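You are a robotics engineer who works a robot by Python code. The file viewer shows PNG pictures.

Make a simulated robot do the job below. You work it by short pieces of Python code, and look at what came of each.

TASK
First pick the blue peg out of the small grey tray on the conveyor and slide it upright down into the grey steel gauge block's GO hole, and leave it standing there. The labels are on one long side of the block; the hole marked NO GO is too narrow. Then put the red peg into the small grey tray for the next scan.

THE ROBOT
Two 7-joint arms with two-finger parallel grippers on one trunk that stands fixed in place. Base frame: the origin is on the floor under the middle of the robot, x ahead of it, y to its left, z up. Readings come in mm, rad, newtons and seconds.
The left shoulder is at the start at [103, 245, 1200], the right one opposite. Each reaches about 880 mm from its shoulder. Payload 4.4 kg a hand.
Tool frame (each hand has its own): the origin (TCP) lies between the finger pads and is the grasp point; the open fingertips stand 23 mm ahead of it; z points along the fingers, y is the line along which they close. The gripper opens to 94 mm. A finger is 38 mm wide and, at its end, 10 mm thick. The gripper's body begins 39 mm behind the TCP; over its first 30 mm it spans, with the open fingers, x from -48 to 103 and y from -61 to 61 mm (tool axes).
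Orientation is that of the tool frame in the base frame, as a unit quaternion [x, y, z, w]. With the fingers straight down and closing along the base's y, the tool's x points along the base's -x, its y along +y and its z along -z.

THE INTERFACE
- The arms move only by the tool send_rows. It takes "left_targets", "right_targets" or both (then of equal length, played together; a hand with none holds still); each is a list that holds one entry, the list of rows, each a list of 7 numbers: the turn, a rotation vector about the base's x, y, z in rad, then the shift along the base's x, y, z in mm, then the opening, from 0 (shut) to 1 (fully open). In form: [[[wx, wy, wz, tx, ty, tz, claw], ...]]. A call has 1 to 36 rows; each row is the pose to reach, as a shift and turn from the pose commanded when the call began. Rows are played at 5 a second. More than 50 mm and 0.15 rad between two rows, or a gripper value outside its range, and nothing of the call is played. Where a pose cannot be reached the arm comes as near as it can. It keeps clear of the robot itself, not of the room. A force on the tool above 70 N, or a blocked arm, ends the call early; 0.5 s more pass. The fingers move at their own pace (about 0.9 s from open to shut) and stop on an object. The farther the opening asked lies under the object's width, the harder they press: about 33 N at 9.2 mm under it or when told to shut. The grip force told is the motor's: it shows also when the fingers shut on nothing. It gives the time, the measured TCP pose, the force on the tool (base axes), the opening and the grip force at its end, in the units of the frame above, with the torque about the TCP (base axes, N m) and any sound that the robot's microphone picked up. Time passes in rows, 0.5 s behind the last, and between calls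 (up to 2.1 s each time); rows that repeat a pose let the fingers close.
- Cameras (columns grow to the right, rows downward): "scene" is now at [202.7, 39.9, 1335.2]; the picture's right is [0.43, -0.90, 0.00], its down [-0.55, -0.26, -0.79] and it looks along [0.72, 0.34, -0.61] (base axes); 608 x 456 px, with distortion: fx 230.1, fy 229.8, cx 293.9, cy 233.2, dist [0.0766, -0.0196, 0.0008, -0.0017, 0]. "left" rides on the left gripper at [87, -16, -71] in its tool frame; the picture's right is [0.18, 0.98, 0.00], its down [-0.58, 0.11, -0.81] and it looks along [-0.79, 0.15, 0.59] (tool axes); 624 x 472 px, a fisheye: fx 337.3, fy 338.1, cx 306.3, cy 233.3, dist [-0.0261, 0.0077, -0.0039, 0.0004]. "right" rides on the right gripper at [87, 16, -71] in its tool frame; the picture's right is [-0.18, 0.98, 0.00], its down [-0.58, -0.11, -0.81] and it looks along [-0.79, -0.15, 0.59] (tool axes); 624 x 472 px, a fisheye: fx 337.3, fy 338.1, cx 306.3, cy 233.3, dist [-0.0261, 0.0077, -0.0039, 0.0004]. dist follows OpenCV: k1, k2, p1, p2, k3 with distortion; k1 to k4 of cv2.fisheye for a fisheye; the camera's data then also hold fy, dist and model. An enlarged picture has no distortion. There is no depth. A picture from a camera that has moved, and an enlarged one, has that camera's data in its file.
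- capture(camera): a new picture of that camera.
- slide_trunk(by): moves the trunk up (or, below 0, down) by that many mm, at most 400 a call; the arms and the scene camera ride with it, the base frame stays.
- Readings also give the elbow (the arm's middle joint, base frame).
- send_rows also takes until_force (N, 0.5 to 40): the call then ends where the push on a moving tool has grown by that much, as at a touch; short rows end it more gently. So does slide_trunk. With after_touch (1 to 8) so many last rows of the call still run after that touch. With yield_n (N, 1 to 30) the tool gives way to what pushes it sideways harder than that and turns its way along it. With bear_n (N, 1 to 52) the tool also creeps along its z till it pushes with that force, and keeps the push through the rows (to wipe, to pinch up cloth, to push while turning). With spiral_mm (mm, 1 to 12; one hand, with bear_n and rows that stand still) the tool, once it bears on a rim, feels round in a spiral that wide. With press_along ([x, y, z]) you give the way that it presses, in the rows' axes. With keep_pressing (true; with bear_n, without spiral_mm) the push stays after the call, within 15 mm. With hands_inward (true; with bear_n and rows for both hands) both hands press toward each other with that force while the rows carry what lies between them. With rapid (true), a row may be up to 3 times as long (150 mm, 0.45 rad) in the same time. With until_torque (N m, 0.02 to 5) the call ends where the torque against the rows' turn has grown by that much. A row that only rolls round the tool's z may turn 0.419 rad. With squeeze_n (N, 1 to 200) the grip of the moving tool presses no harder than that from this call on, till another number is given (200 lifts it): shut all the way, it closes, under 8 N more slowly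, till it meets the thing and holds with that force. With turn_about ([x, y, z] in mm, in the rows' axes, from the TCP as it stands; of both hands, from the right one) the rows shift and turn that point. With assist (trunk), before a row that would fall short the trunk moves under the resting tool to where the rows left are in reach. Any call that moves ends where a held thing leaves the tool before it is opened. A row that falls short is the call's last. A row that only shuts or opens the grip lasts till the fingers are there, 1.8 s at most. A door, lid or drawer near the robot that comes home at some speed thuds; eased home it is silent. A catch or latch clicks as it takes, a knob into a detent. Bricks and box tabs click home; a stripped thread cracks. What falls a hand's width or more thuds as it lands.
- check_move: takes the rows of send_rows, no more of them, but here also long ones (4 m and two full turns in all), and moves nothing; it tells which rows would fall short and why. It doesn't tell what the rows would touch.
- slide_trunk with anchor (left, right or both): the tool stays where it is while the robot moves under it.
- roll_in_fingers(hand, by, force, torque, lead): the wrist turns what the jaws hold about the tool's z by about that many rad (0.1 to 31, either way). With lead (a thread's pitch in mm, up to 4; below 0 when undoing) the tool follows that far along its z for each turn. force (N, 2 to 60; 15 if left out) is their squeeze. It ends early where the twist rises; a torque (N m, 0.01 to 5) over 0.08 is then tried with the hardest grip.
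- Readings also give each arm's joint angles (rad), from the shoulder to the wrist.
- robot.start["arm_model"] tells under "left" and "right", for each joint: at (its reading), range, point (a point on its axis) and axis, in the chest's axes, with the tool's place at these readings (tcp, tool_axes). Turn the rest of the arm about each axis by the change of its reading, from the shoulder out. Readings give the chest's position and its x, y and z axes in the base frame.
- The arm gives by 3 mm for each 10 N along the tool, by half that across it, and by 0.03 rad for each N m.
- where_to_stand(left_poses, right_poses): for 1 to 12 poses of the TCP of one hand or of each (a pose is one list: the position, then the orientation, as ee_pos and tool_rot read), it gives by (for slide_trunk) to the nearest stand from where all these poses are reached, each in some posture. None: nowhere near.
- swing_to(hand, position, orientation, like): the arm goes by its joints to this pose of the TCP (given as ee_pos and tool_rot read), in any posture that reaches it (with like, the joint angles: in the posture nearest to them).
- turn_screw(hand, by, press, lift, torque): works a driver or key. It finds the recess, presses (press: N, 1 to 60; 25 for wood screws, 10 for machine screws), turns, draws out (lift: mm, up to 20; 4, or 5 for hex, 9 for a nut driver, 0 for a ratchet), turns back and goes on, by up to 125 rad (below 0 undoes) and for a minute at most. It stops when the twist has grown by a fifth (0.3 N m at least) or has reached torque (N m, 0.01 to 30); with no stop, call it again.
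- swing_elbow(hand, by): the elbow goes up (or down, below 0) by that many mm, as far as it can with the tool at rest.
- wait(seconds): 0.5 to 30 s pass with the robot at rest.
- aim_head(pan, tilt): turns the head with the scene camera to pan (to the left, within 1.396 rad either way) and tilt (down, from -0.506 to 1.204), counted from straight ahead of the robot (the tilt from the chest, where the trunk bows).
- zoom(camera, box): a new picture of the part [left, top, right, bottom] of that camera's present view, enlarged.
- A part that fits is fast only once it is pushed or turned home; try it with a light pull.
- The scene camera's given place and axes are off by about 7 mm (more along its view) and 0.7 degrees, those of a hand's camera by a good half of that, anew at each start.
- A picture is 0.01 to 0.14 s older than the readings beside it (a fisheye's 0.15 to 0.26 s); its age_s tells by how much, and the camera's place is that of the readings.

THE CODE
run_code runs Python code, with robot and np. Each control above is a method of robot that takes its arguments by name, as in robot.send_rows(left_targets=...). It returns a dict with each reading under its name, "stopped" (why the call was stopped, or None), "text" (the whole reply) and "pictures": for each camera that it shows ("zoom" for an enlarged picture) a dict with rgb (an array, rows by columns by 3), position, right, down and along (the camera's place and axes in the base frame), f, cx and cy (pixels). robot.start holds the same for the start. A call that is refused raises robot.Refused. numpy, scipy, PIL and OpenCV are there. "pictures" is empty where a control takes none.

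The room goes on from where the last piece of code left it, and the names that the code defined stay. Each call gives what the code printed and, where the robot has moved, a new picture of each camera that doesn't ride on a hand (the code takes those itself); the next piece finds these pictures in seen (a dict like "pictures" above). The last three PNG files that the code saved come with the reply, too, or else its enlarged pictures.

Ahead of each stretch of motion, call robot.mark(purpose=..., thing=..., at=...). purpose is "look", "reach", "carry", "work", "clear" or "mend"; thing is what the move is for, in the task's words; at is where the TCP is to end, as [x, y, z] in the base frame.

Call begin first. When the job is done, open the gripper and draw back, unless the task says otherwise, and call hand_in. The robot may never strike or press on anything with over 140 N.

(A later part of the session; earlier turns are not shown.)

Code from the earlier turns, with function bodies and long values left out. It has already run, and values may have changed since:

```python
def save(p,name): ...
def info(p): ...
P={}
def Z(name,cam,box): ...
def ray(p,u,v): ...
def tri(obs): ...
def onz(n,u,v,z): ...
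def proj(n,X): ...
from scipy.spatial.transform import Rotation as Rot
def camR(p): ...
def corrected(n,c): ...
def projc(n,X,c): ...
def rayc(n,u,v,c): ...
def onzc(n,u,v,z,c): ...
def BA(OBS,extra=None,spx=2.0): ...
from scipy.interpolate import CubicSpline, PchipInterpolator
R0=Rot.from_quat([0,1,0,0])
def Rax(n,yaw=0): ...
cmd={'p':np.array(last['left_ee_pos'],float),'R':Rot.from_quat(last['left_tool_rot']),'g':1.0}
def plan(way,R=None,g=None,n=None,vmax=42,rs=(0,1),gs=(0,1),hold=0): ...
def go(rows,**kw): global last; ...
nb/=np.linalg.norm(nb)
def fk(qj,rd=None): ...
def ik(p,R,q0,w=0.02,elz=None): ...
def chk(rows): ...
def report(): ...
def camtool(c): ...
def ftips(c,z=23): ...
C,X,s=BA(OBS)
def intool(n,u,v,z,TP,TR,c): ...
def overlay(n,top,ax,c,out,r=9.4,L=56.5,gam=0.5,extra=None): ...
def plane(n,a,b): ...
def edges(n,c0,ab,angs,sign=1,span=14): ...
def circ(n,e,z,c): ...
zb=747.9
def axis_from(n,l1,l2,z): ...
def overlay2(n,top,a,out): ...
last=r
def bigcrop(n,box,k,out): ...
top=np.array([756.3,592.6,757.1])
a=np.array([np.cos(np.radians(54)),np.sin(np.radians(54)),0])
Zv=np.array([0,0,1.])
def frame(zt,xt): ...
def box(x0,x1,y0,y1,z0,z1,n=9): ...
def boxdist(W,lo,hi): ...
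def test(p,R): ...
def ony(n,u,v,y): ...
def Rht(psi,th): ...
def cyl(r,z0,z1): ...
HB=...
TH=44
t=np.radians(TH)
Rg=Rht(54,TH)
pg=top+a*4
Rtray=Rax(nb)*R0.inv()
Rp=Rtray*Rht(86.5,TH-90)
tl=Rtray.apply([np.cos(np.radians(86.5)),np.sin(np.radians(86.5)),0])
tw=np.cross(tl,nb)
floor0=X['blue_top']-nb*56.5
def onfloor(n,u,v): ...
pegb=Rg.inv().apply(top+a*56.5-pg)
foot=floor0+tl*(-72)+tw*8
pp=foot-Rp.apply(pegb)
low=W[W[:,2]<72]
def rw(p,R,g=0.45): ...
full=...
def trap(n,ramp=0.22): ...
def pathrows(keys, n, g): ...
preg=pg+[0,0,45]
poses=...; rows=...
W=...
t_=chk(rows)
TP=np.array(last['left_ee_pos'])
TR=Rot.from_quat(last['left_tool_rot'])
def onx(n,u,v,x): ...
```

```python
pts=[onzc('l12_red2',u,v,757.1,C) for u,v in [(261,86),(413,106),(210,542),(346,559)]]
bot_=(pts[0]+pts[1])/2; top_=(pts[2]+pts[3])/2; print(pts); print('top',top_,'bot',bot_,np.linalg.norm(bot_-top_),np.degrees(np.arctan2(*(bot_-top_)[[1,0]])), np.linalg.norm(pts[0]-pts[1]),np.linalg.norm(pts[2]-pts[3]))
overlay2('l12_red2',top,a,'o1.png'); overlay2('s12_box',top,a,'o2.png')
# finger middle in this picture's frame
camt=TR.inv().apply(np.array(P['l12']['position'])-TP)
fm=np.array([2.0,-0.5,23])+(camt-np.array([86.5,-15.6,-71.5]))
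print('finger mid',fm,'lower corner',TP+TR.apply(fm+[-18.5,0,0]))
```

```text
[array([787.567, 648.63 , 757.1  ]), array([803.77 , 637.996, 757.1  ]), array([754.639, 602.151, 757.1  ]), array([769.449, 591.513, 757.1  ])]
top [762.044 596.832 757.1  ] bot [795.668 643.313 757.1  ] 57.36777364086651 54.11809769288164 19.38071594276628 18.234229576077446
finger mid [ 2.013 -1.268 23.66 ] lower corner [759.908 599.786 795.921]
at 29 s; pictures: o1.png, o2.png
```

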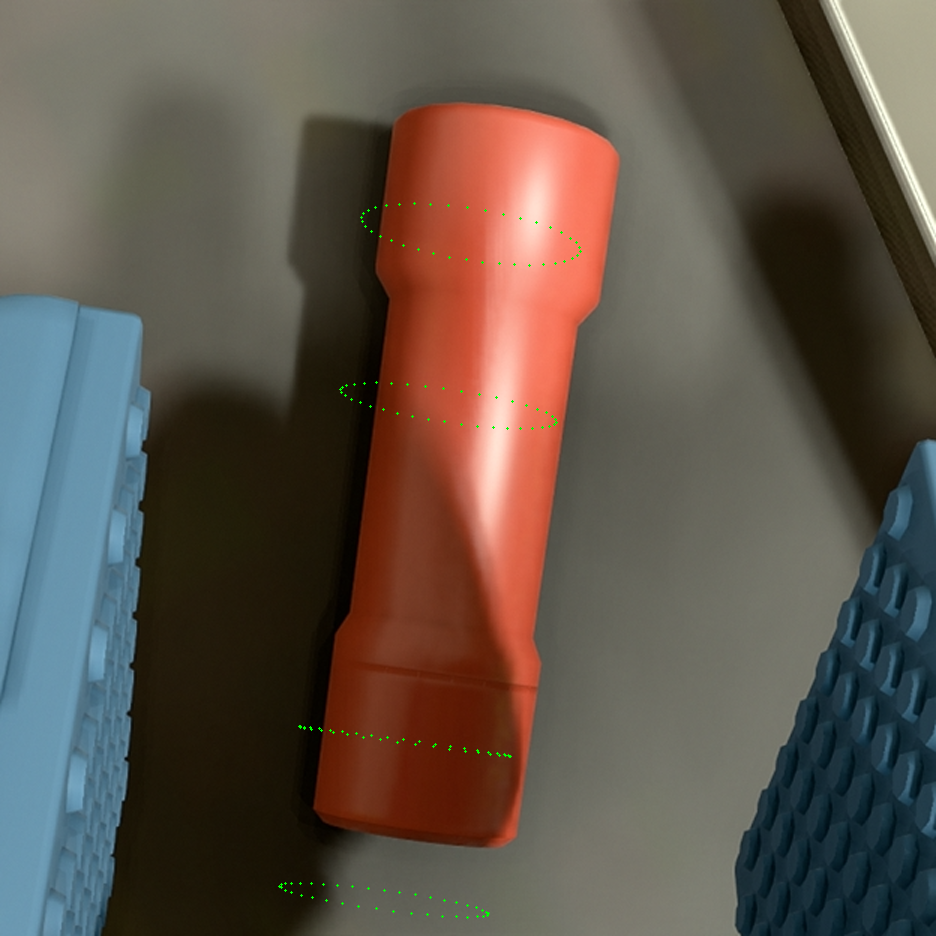

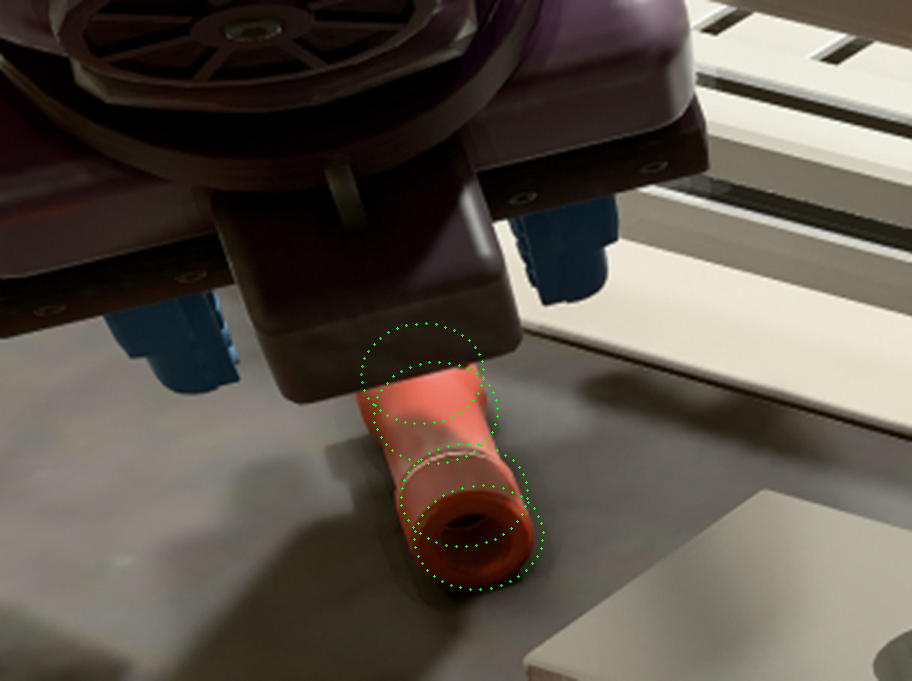

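```python
TH=42; Rg=Rht(54,TH)
xy=cmd['p'][:2]+[6.8,3.7]; z0=cmd['p'][2]
rows=[]
for f_,z in [(0.3,z0-3),(0.7,z0-8),(1,z0-14),(1,z0-22),(1,z0-30),(1,z0-37),(1,783),(1,780),(1,778),(1,776),(1,774.5),(1,773),(1,774.2)]:
    rows.append(rw(np.r_[cmd['p'][:2]+f_*(xy-cmd['p'][:2]),z],Rht(54,44-2*f_),0.45))
go(rows,until_force=3,after_touch=1)
Z('l13_red','left',[220,60,400,290])
Z('s13','scene',[140,175,240,255])
```

```text
stopped: None
clock: 33.0
left_ee_pos: [766.7, 599.4, 781.1]
left_tool_rot: [0.831, 0.425, 0.319, -0.164]
left_force: [0.8, 0.0, 0.0]
left_torque: [0.0, 0.0, -0.01]
left_width: 42.0
left_finger_force: 0.1
left_joint angles: [1.452, 1.632, -1.164, 1.564, 0.803, -1.051, -1.471]
left_elbow: [393.4, 576.1, 1046.4]
left joints allow a turn about the tool's z of: [1.571, -6.283]
a touch in row 11; it went on from row 13
chest position: [194.3, 1.3, 1052.8]
cmd [765.451 599.536 774.2  ] rot err [0.001 0.001 0.004]
l13_red {'position': [763.1, 621.5, 891.2], 'right': [0.877, -0.465, 0.121], 'down': [-0.4805, -0.8516, 0.2093], 'along': [0.0058, -0.2418, -0.9703], 'f': 821.1, 'cx': 300.8, 'cy': 480.8, 'age_s': 0.213} (624, 624, 3)
s13 {'position': [348.2, 39.9, 1156.4], 'right': [0.4286, -0.9035, 0.0], 'down': [-0.5501, -0.2609, -0.7933], 'along': [0.7167, 0.34, -0.6088], 'f': 1315.6, 'cx': 882.7, 'cy': 330.4, 'age_s': 0.089} (454, 608, 3)
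at 33 s; pictures: scene, l13_red.png, s13.png
```

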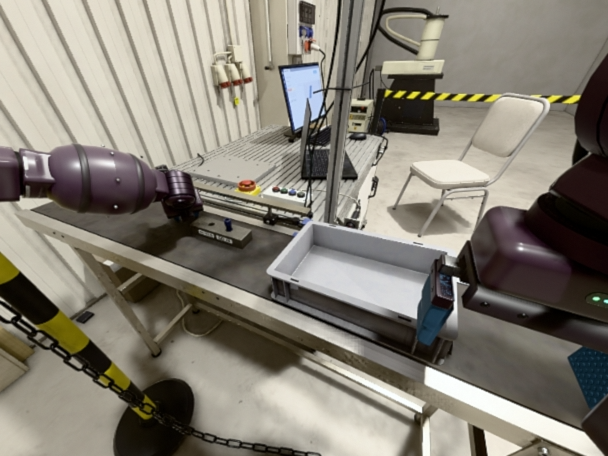

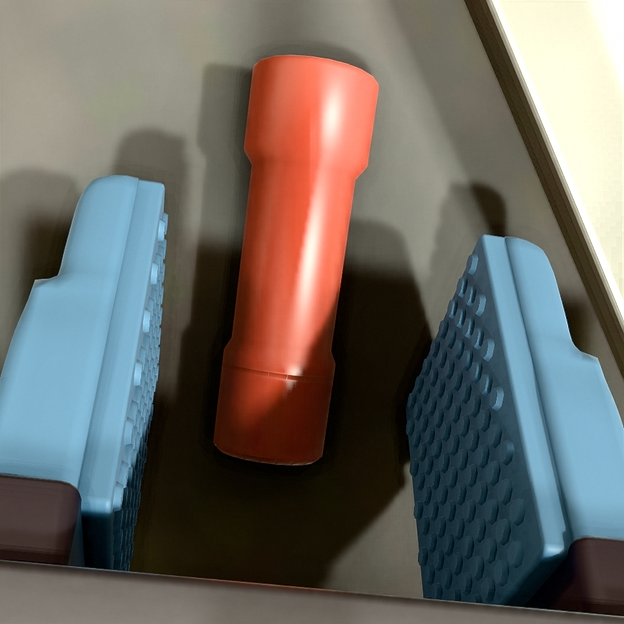

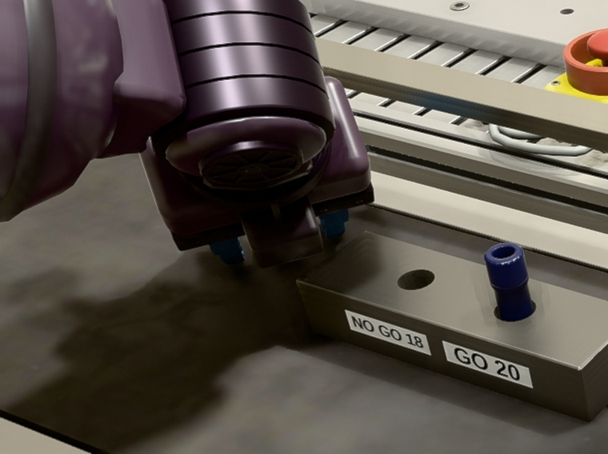

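```python
TP=np.array(last['left_ee_pos']); TR=Rot.from_quat(last['left_tool_rot'])
camt=TR.inv().apply(np.array(P['l13_red']['position'])-TP); print(camt)
for z in [755,757,759,761]:
    p1=[onzc('l12_red2',u,v,z,C) for u,v in [(261,86),(413,106),(210,542),(346,559)]]
    p2=[onzc('l13_red',u,v,z,C) for u,v in [(253,68),(379,84),(213,449),(323,460)]]
    print(z,[ (round(np.linalg.norm((p[0]+p[1]-p[2]-p[3])/2),2),round(np.linalg.norm(p[0]-p[1]),2)) for p in (p1,p2)],(p2[2]+p2[3])/2)
zt=camt[2]+96
for u,v in [(165,184),(484,236),(407,405)]:
    w=intool('l13_red',u,v,zt,TP,TR,C); print(w,TP+TR.apply(w))
```

```text
[ 85.466 -16.002 -71.154]
755 [(np.float64(58.05), np.float64(19.61)), (np.float64(59.64), np.float64(19.69))] [760.583 595.081 755.   ]
757 [(np.float64(57.4), np.float64(19.39)), (np.float64(58.76), np.float64(19.4))] [760.614 595.476 757.   ]
759 [(np.float64(56.75), np.float64(19.17)), (np.float64(57.88), np.float64(19.11))] [760.645 595.871 759.   ]
761 [(np.float64(56.11), np.float64(18.96)), (np.float64(57.0), np.float64(18.82))] [760.677 596.267 761.   ]
[ 18.897 -22.796  24.846] [766.143 637.617 775.336]
[18.798 21.438 24.846] [801.979 611.686 775.207]
[-17.322  20.93   24.846] [785.849 590.245 751.018]
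at 33 s; pictures: none, as the robot has not moved
```

```python
cmd['p']=np.array([765.45,599.54,780.6]); cmd['R']=Rg
b=np.array([a[1],-a[0],0]); dd=(-2.3*a-1.3*b).tolist()
go([[0,0,0]+dd+[0.45],[0,0,0]+dd+[0.0]])
Z('l14_red','left',[220,60,400,290])
```

```text
stopped: None
clock: 34.2
left_ee_pos: [762.1, 598.7, 781.3]
left_tool_rot: [0.831, 0.425, 0.319, -0.164]
left_force: [-0.4, -1.0, 0.5]
left_torque: [-0.02, -0.02, 0.02]
left_width: 16.7
left_finger_force: 32.9
left_joint angles: [1.449, 1.637, -1.164, 1.574, 0.801, -1.052, -1.464]
left_elbow: [395.2, 583.1, 1046.8]
left joints allow a turn about the tool's z of: [1.571, -6.283]
chest position: [194.2, 1.3, 1052.9]
cmd [763.046 598.443 780.6  ] rot err [0.001 0.001 0.004]
l14_red {'position': [760.6, 620.7, 893.3], 'right': [0.8775, -0.4639, 0.1217], 'down': [-0.4796, -0.8528, 0.2067], 'along': [0.0078, -0.2397, -0.9708], 'f': 821.1, 'cx': 300.8, 'cy': 480.8, 'age_s': 0.198} (624, 624, 3)
at 34 s; pictures: scene, l14_red.png
```

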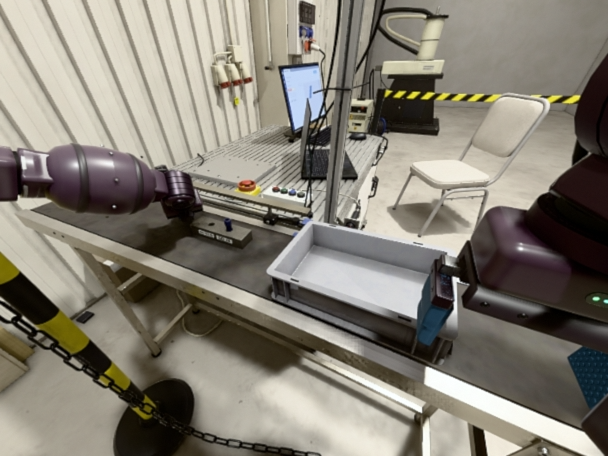

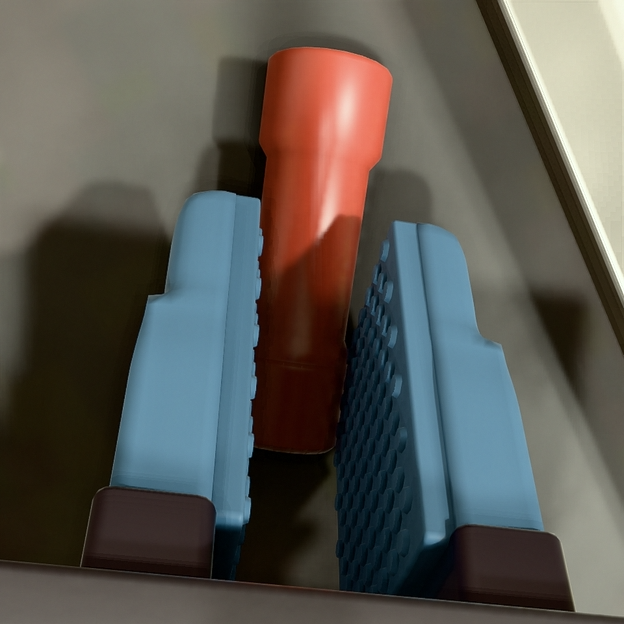

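```python
t=np.radians(TH); ax_t=np.array([np.cos(t),0,np.sin(t)]); up_t=np.array([np.sin(t),0,-np.cos(t)])
pegb=ax_t*52.5-up_t*21.5
Rp=Rtray*Rht(86.5,TH-90); foot=floor0+tl*(-80)+tw*8; pp=foot-Rp.apply(pegb); print('place',pp,Rp.apply(ax_t))
PEG=np.array([pegb-ax_t*h+9.5*(np.cos(u)*up_t+np.sin(u)*np.array([0,1,0])) for h in (0,28,57) for u in np.linspace(0,6.28,12)])
HB2=np.vstack([HB,PEG]); M=np.array([tw,tl,nb]).T
prep=pp+nb*92
rows,poses=pathrows([(0,cmd['p'],54,TH,0),(0.1,cmd['p']+[-1,-2,48],54,TH-1,0),(0.3,[735,515,895],60,25,0.15),(0.55,[710,335,938],71,-5,0.5),(0.8,[695,145,946],82,-35,0.9),(1,prep,86.5,TH-90,1)],30,0.0)
for p_,R_ in poses[::2]+[poses[-1]]:
    W=p_+R_.apply(HB2); print(np.round(p_),'low',round(W[:,2].min()),'blue',round(boxdist(W,[728,407,740],[749,428,812])),'rail',round(boxdist(W,[838,200,740],[870,1200,823])),'tray',round(boxdist((W-floor0)@M,[-92,-166,-20],[112,132,66])))
t_=chk(rows); print(t_)
if 'every row is in reach' in t_:
    robot.mark(purpose='carry',thing='red peg into the small grey tray',at=[float(v) for v in pp])
    go(rows)
    Z('l15_red','left',[220,60,400,290])
    Z('s15','scene',[290,190,440,310])
```

```text
place [687.994  23.515 837.089] [-0.012 -0.09  -0.996]
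max step [34.382  0.111]
[763. 598. 782.] low 752 blue 71 rail 28 tray 238
[763. 598. 796.] low 765 blue 77 rail 29 tray 243
[762. 597. 821.] low 789 blue 92 rail 29 tray 254
[757. 585. 851.] low 817 blue 101 rail 41 tray 268
[743. 545. 880.] low 839 blue 98 rail 66 tray 266
[732. 499. 902.] low 854 blue 77 rail 87 tray 241
[722. 440. 920.] low 867 blue 66 rail 106 tray 208
[714. 373. 934.] low 875 blue 66 rail 121 tray 152
[707. 308. 940.] low 879 blue 112 rail 129 tray 108
[702. 240. 944.] low 883 blue 138 rail 135 tray 53
[697. 175. 946.] low 888 blue 151 rail 143 tray 49
[693. 119. 945.] low 890 blue 183 rail 149 tray 46
[691.  74. 939.] low 885 blue 206 rail 147 tray 38
[690.  46. 933.] low 873 blue 225 rail 150 tray 31
[689.  33. 929.] low 867 blue 235 rail 152 tray 27
[689.  32. 929.] low 866 blue 236 rail 152 tray 26
every row is in reach
stopped: None
clock: 40.6
left_ee_pos: [689.9, 31.4, 927.3]
left_tool_rot: [0.652, 0.612, -0.327, 0.305]
left_force: [0.1, 0.0, 0.0]
left_torque: [0.0, 0.0, 0.03]
left_width: 16.6
left_finger_force: 32.6
left_joint angles: [1.698, 1.105, -0.88, 1.929, 1.887, -0.923, -0.595]
left_elbow: [535.4, 462.4, 977.2]
left joints allow a turn about the tool's z of: [2.443, -4.189]
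chest position: [194.4, 1.2, 1052.9]
cmd [689.098  31.794 928.709] rot err [ 0.001 -0.004 -0.003]
l15_red {'position': [680.9, 142.0, 900.8], 'right': [0.9872, 0.0499, -0.1514], 'down': [0.1309, 0.2887, 0.9484], 'along': [0.091, -0.9561, 0.2785], 'f': 821.1, 'cx': 300.8, 'cy': 480.8, 'age_s': 0.224} (624, 624, 3)
s15 {'position': [348.3, 39.9, 1156.5], 'right': [0.4286, -0.9035, -0.0002], 'down': [-0.5502, -0.2609, -0.7932], 'along': [0.7166, 0.34, -0.609], 'f': 875.9, 'cx': 39.7, 'cy': 164.3, 'age_s': 0.1} (454, 608, 3)
at 41 s; pictures: scene, l15_red.png, s15.png
```

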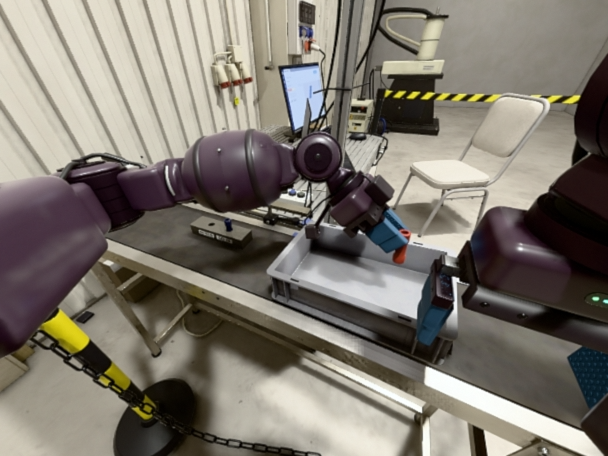

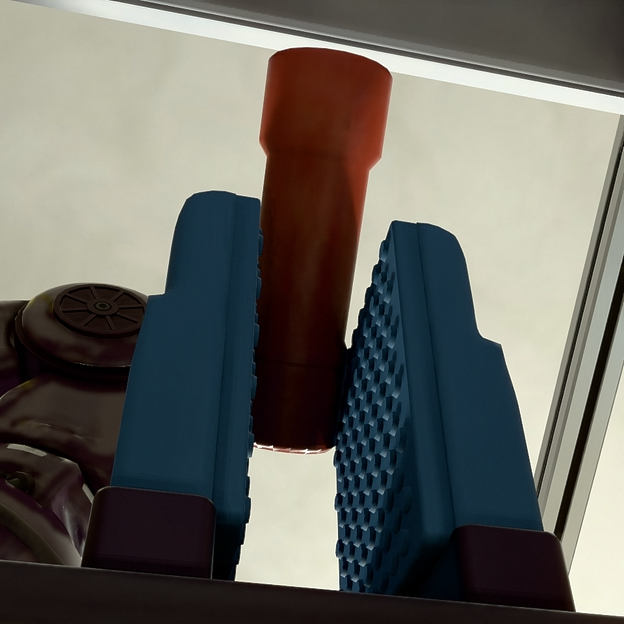

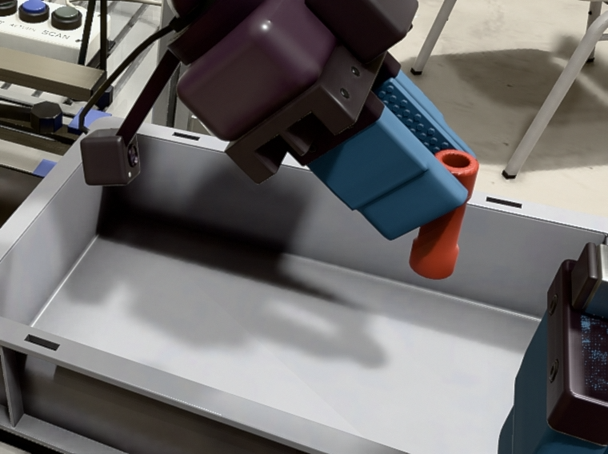

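```python
TP=np.array(last['left_ee_pos']); TR=Rot.from_quat(last['left_tool_rot'])
Z('s15_peg','scene',[375,218,425,272]); Z('s15_cam','scene',[295,210,335,250])
f_=TP+TR.apply(pegb); axw=-TR.apply(ax_t); print('foot',f_,(f_-floor0)@M,axw)
overlay('s15_peg',f_+axw*57,axw,C,'o1.png',gam=0.8)
cp=np.array(P['l15_red']['position'])
def onw(n,u,v,w):
    o,d=rayc(n,u,v,C); return (o+d*((w-(o-floor0)@tw)/(d@tw))-floor0)@M
print('lens',(cp-floor0)@M)
for u,v in [(83,160),(86,184),(126,185),(82,135)]: print(onw('s15',u,v,((cp-floor0)@tw)-12))
```

```text
s15_peg {'position': [348.3, 39.9, 1156.5], 'right': [0.4286, -0.9035, -0.0002], 'down': [-0.5502, -0.2609, -0.7932], 'along': [0.7166, 0.34, -0.609], 'f': 1952.2, 'cx': -582.6, 'cy': 128.5, 'age_s': 0.1} (454, 608, 3)
s15_cam {'position': [348.3, 39.9, 1156.5], 'right': [0.4286, -0.9035, -0.0002], 'down': [-0.5502, -0.2609, -0.7932], 'along': [0.7166, 0.34, -0.609], 'f': 2610.6, 'cx': 64.7, 'cy': 263.7, 'age_s': 0.1} (454, 608, 3)
foot [688.089   5.35  876.935] [  8.951 -80.159  90.548] [0.008 0.089 0.996]
lens [ -6.761  53.082 126.525]
[-18.761  79.079 123.53 ]
[-18.761  78.258 109.255]
[-18.761  56.455 114.654]
[-18.761  78.75  138.144]
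at 41 s; pictures: s15_peg.png, s15_cam.png, o1.png
```

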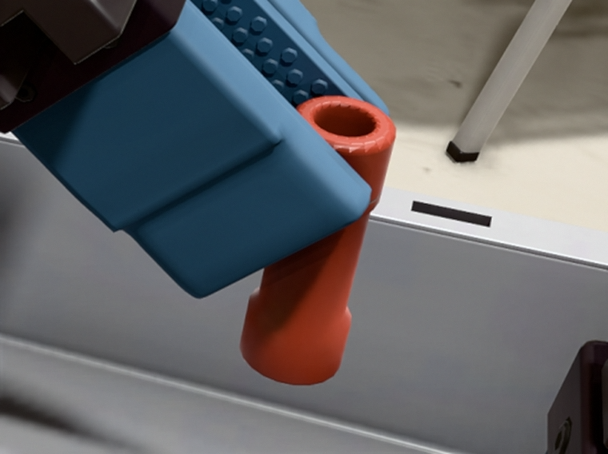

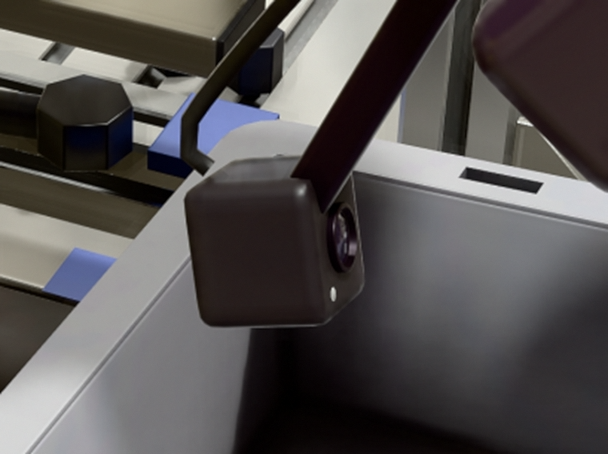

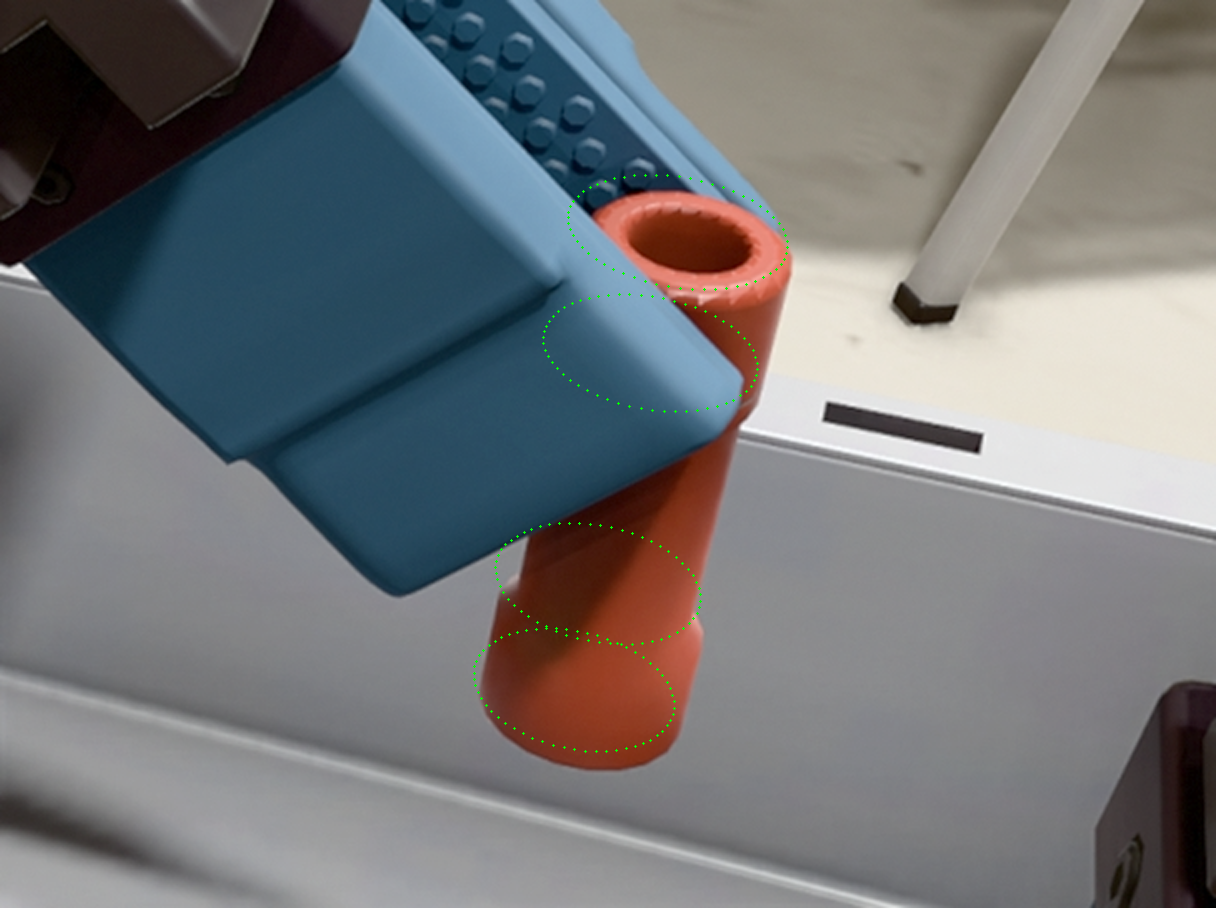

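```python
go(plan([cmd['p']-nb*74],n=7))
if last['stopped'] is None and np.linalg.norm(last['left_force'])<2.5:
    rows=[[0,0,0]+(-nb*d_).tolist()+[0.0] for d_ in (3,6,9,11,12.5,14,15.5,17,18.5,20,21.5,23)]
    go(rows,until_force=2.5)
Z('l16_red','left',[220,40,400,270])
Z('s16','scene',[300,230,440,320])
```

```text
stopped: None
clock: 42.3
left_ee_pos: [688.9, 25.1, 854.6]
left_tool_rot: [0.652, 0.612, -0.327, 0.305]
left_force: [-0.7, -0.8, -0.4]
left_torque: [0.0, -0.02, -0.02]
left_width: 16.6
left_finger_force: 33.1
left_joint angles: [1.6, 1.051, -0.935, 1.892, 1.813, -0.85, -0.672]
left_elbow: [526.1, 458.6, 936.3]
left joints allow a turn about the tool's z of: [2.269, -4.363]
chest position: [194.0, 1.2, 1053.3]
cmd [688.21   25.135 855.015] rot err [ 0.001 -0.004 -0.003]
stopped: stopped in row 10 (left hand): the force on the tool changed by as much as was asked; the commanded pose now lies on the row's line, as far along as the tool got
clock: 44.8
left_ee_pos: [687.6, 23.4, 839.8]
left_tool_rot: [0.651, 0.612, -0.328, 0.306]
left_force: [-0.2, -0.5, 1.5]
left_torque: [-0.01, 0.03, 0.01]
left_width: 16.6
left_finger_force: 32.5
left_joint angles: [1.588, 1.044, -0.956, 1.88, 1.806, -0.827, -0.696]
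left_elbow: [528.0, 458.2, 929.2]
left joints allow a turn about the tool's z of: [2.269, -4.363]
chest position: [194.2, 1.3, 1052.8]
stopped in row 10 (left hand): the force on the tool changed by as much as was asked; the commanded pose now lies on the row's line, as far along as the tool got
cmd [687.6  23.4 839.8] rot err [0. 0. 0.]
l16_red {'position': [679.6, 133.0, 811.7], 'right': [0.9878, 0.0495, -0.148], 'down': [0.1275, 0.2903, 0.9484], 'along': [0.0899, -0.9556, 0.2804], 'f': 795.4, 'cx': 301.0, 'cy': 534.6, 'age_s': 0.213} (624, 624, 3)
s16 {'position': [348.1, 39.9, 1156.4], 'right': [0.4286, -0.9035, 0.0], 'down': [-0.55, -0.261, -0.7933], 'along': [0.7168, 0.34, -0.6088], 'f': 1023.8, 'cx': -27.4, 'cy': 43.1, 'age_s': 0.09} (454, 608, 3)
at 45 s; pictures: scene, l16_red.png, s16.png
```

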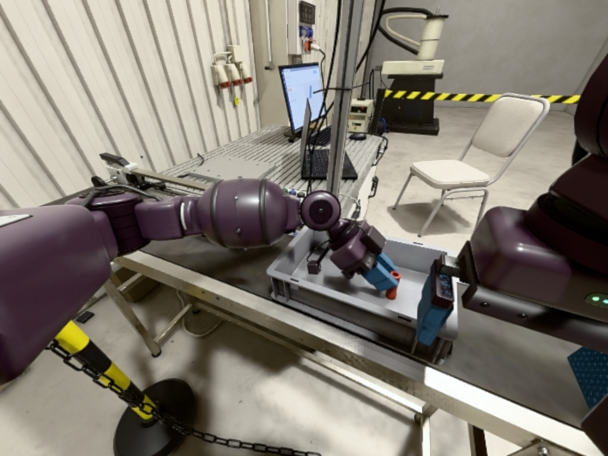

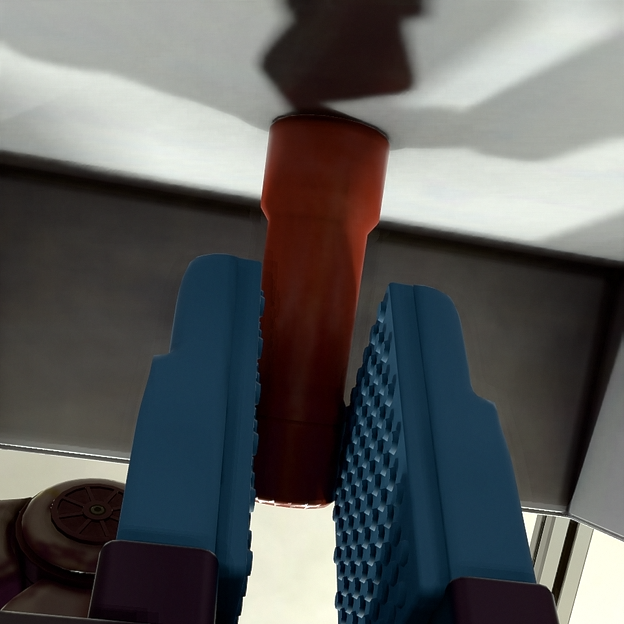

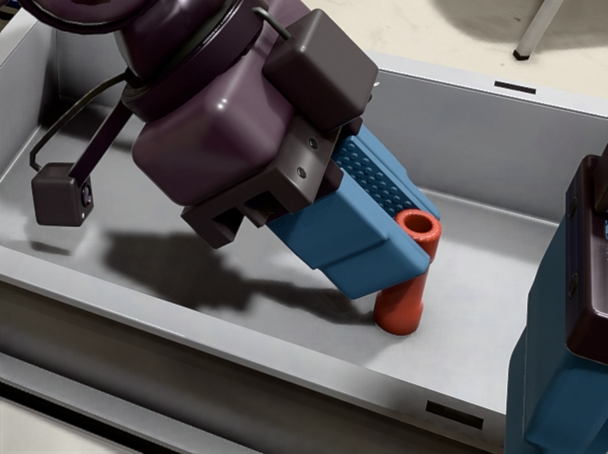

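```python
cmd['p']=np.array([688.0,23.7,839.3]); cmd['R']=Rp
end=np.array([665,75,985.])
robot.mark(purpose='clear',thing='red peg',at=end.tolist())
cmd['g']=0.5
rows=[[0,0,0,0,0,0,0.5]]+plan([cmd['p']+nb*50,cmd['p']+nb*95+[-3,5,0],end],g=1.0,gs=(0.45,0.9),n=11)
print(np.array(rows)[:,3:]); t_=chk(rows); print(t_)
if 'every row is in reach' in t_:
    go(rows)
    Z('s17_red','scene',[350,250,430,315]); Z('s17_blue','scene',[185,200,265,260])
    c=robot.capture(camera='left'); save(c['pictures']['left'],'l17.png')
```

```text
[[  0.      0.      0.      0.5  ]
 [  0.127   0.15    3.814   0.5  ]
 [  0.38    0.772  14.263   0.5  ]
 [  0.561   2.168  29.844   0.5  ]
 [  0.6     4.406  49.054   0.5  ]
 [  0.015   7.63   70.357   0.5  ]
 [ -1.601  12.722  91.991   0.558]
 [ -5.281  21.161 111.397   0.686]
 [-11.23   31.712 126.438   0.836]
 [-17.116  41.561 137.062   0.956]
 [-21.392  48.637 143.485   1.   ]
 [-23.     51.3   145.7     1.   ]]
every row is in reach
stopped: None
clock: 48.3
left_ee_pos: [665.9, 74.6, 983.7]
left_tool_rot: [0.65, 0.613, -0.328, 0.307]
left_force: [0.0, 0.0, 0.1]
left_torque: [0.02, 0.03, 0.02]
left_width: 93.4
left_finger_force: 0.1
left_joint angles: [1.712, 1.253, -0.789, 2.03, 2.012, -0.969, -0.574]
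left_elbow: [507.3, 499.6, 1007.3]
left joints allow a turn about the tool's z of: [2.443, -4.189]
chest position: [194.5, 1.3, 1052.6]
cmd [665.  75. 985.] rot err [-0.004 -0.003  0.001]
s17_red {'position': [348.4, 40.0, 1156.2], 'right': [0.4286, -0.9035, 0.0], 'down': [-0.5501, -0.261, -0.7932], 'along': [0.7167, 0.34, -0.6089], 'f': 1623.7, 'cx': -361.9, 'cy': -115.9, 'age_s': 0.095} (454, 608, 3)
s17_blue {'position': [348.4, 40.0, 1156.2], 'right': [0.4286, -0.9035, 0.0], 'down': [-0.5501, -0.261, -0.7932], 'along': [0.7167, 0.34, -0.6089], 'f': 1745.0, 'cx': 818.8, 'cy': 251.2, 'age_s': 0.095} (454, 608, 3)
at 48 s; pictures: scene, s17_red.png, s17_blue.png, l17.png
```

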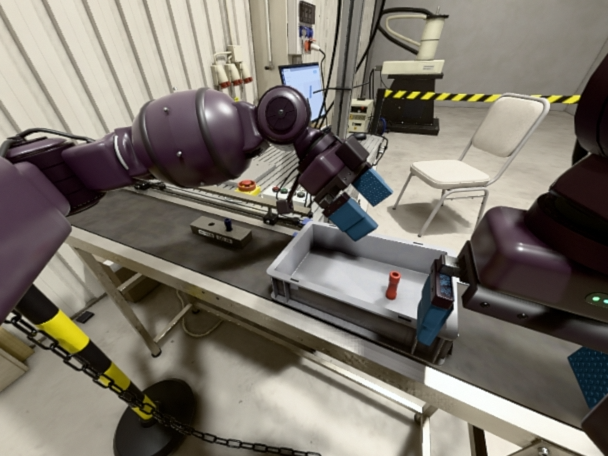

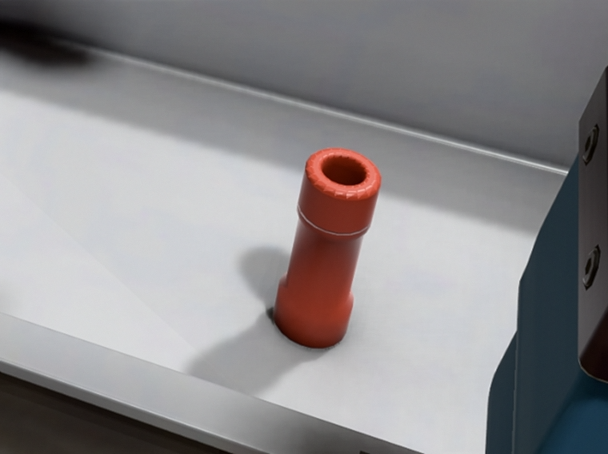

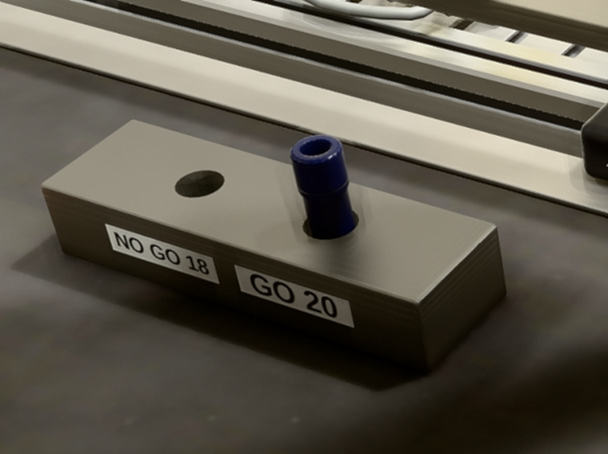

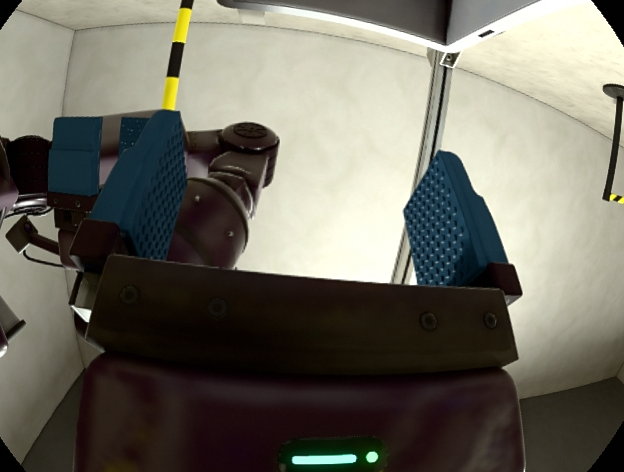

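```python
for nm,u,v in [('b_nr',418,303),('b_fr',497,226),('b_nl',41,186),('b_fl',134,120)]: print(nm,onzc('s17_blue',u,v,778.6,C),X[nm])
o,d=rayc('s17_blue',316,147,C); k=((np.array([738.1,417.6])-o[:2])@d[:2])/(d[:2]@d[:2]); print('blue top',o+d*k)
Z('s17_all','scene',[255,205,470,370])
print(onzc('s17_all',119,210,X['slot_nl'][2],C),X['slot_nl'],onzc('s17_all',424,314,X['slot_nr'][2],C),X['slot_nr'])
```

```text
b_nr [713.743 363.103 778.6  ] [714.134 362.514 778.622]
b_fr [762.296 363.06  778.6  ] [762.514 362.979 778.584]
b_nl [712.546 531.953 778.6  ] [712.791 531.213 778.555]
b_fl [762.006 532.089 778.6  ] [762.199 531.768 778.588]
blue top [738.145 417.554 812.456]
s17_all {'position': [348.4, 40.0, 1156.2], 'right': [0.4286, -0.9035, 0.0], 'down': [-0.5501, -0.261, -0.7932], 'along': [0.7167, 0.34, -0.6089], 'f': 647.6, 'cx': 118.5, 'cy': 79.0, 'age_s': 0.095} (454, 608, 3)
[602.549 160.006 838.052] [602.923 158.787 838.052] [592.635 -18.08  853.571] [593.5   -17.76  853.571]
at 48 s; pictures: s17_all.png
```

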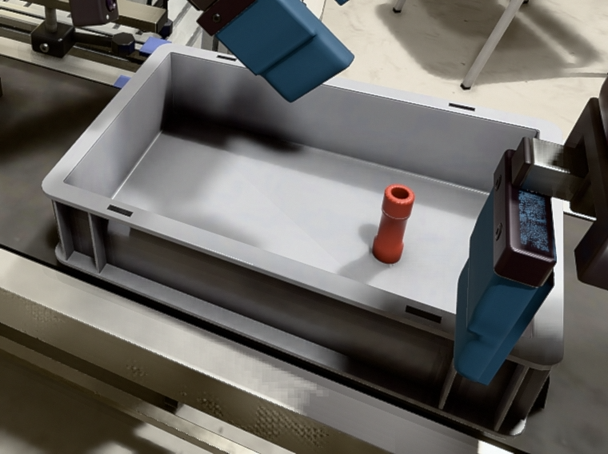

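Request:
hand_in()

```text
Handed in.
```

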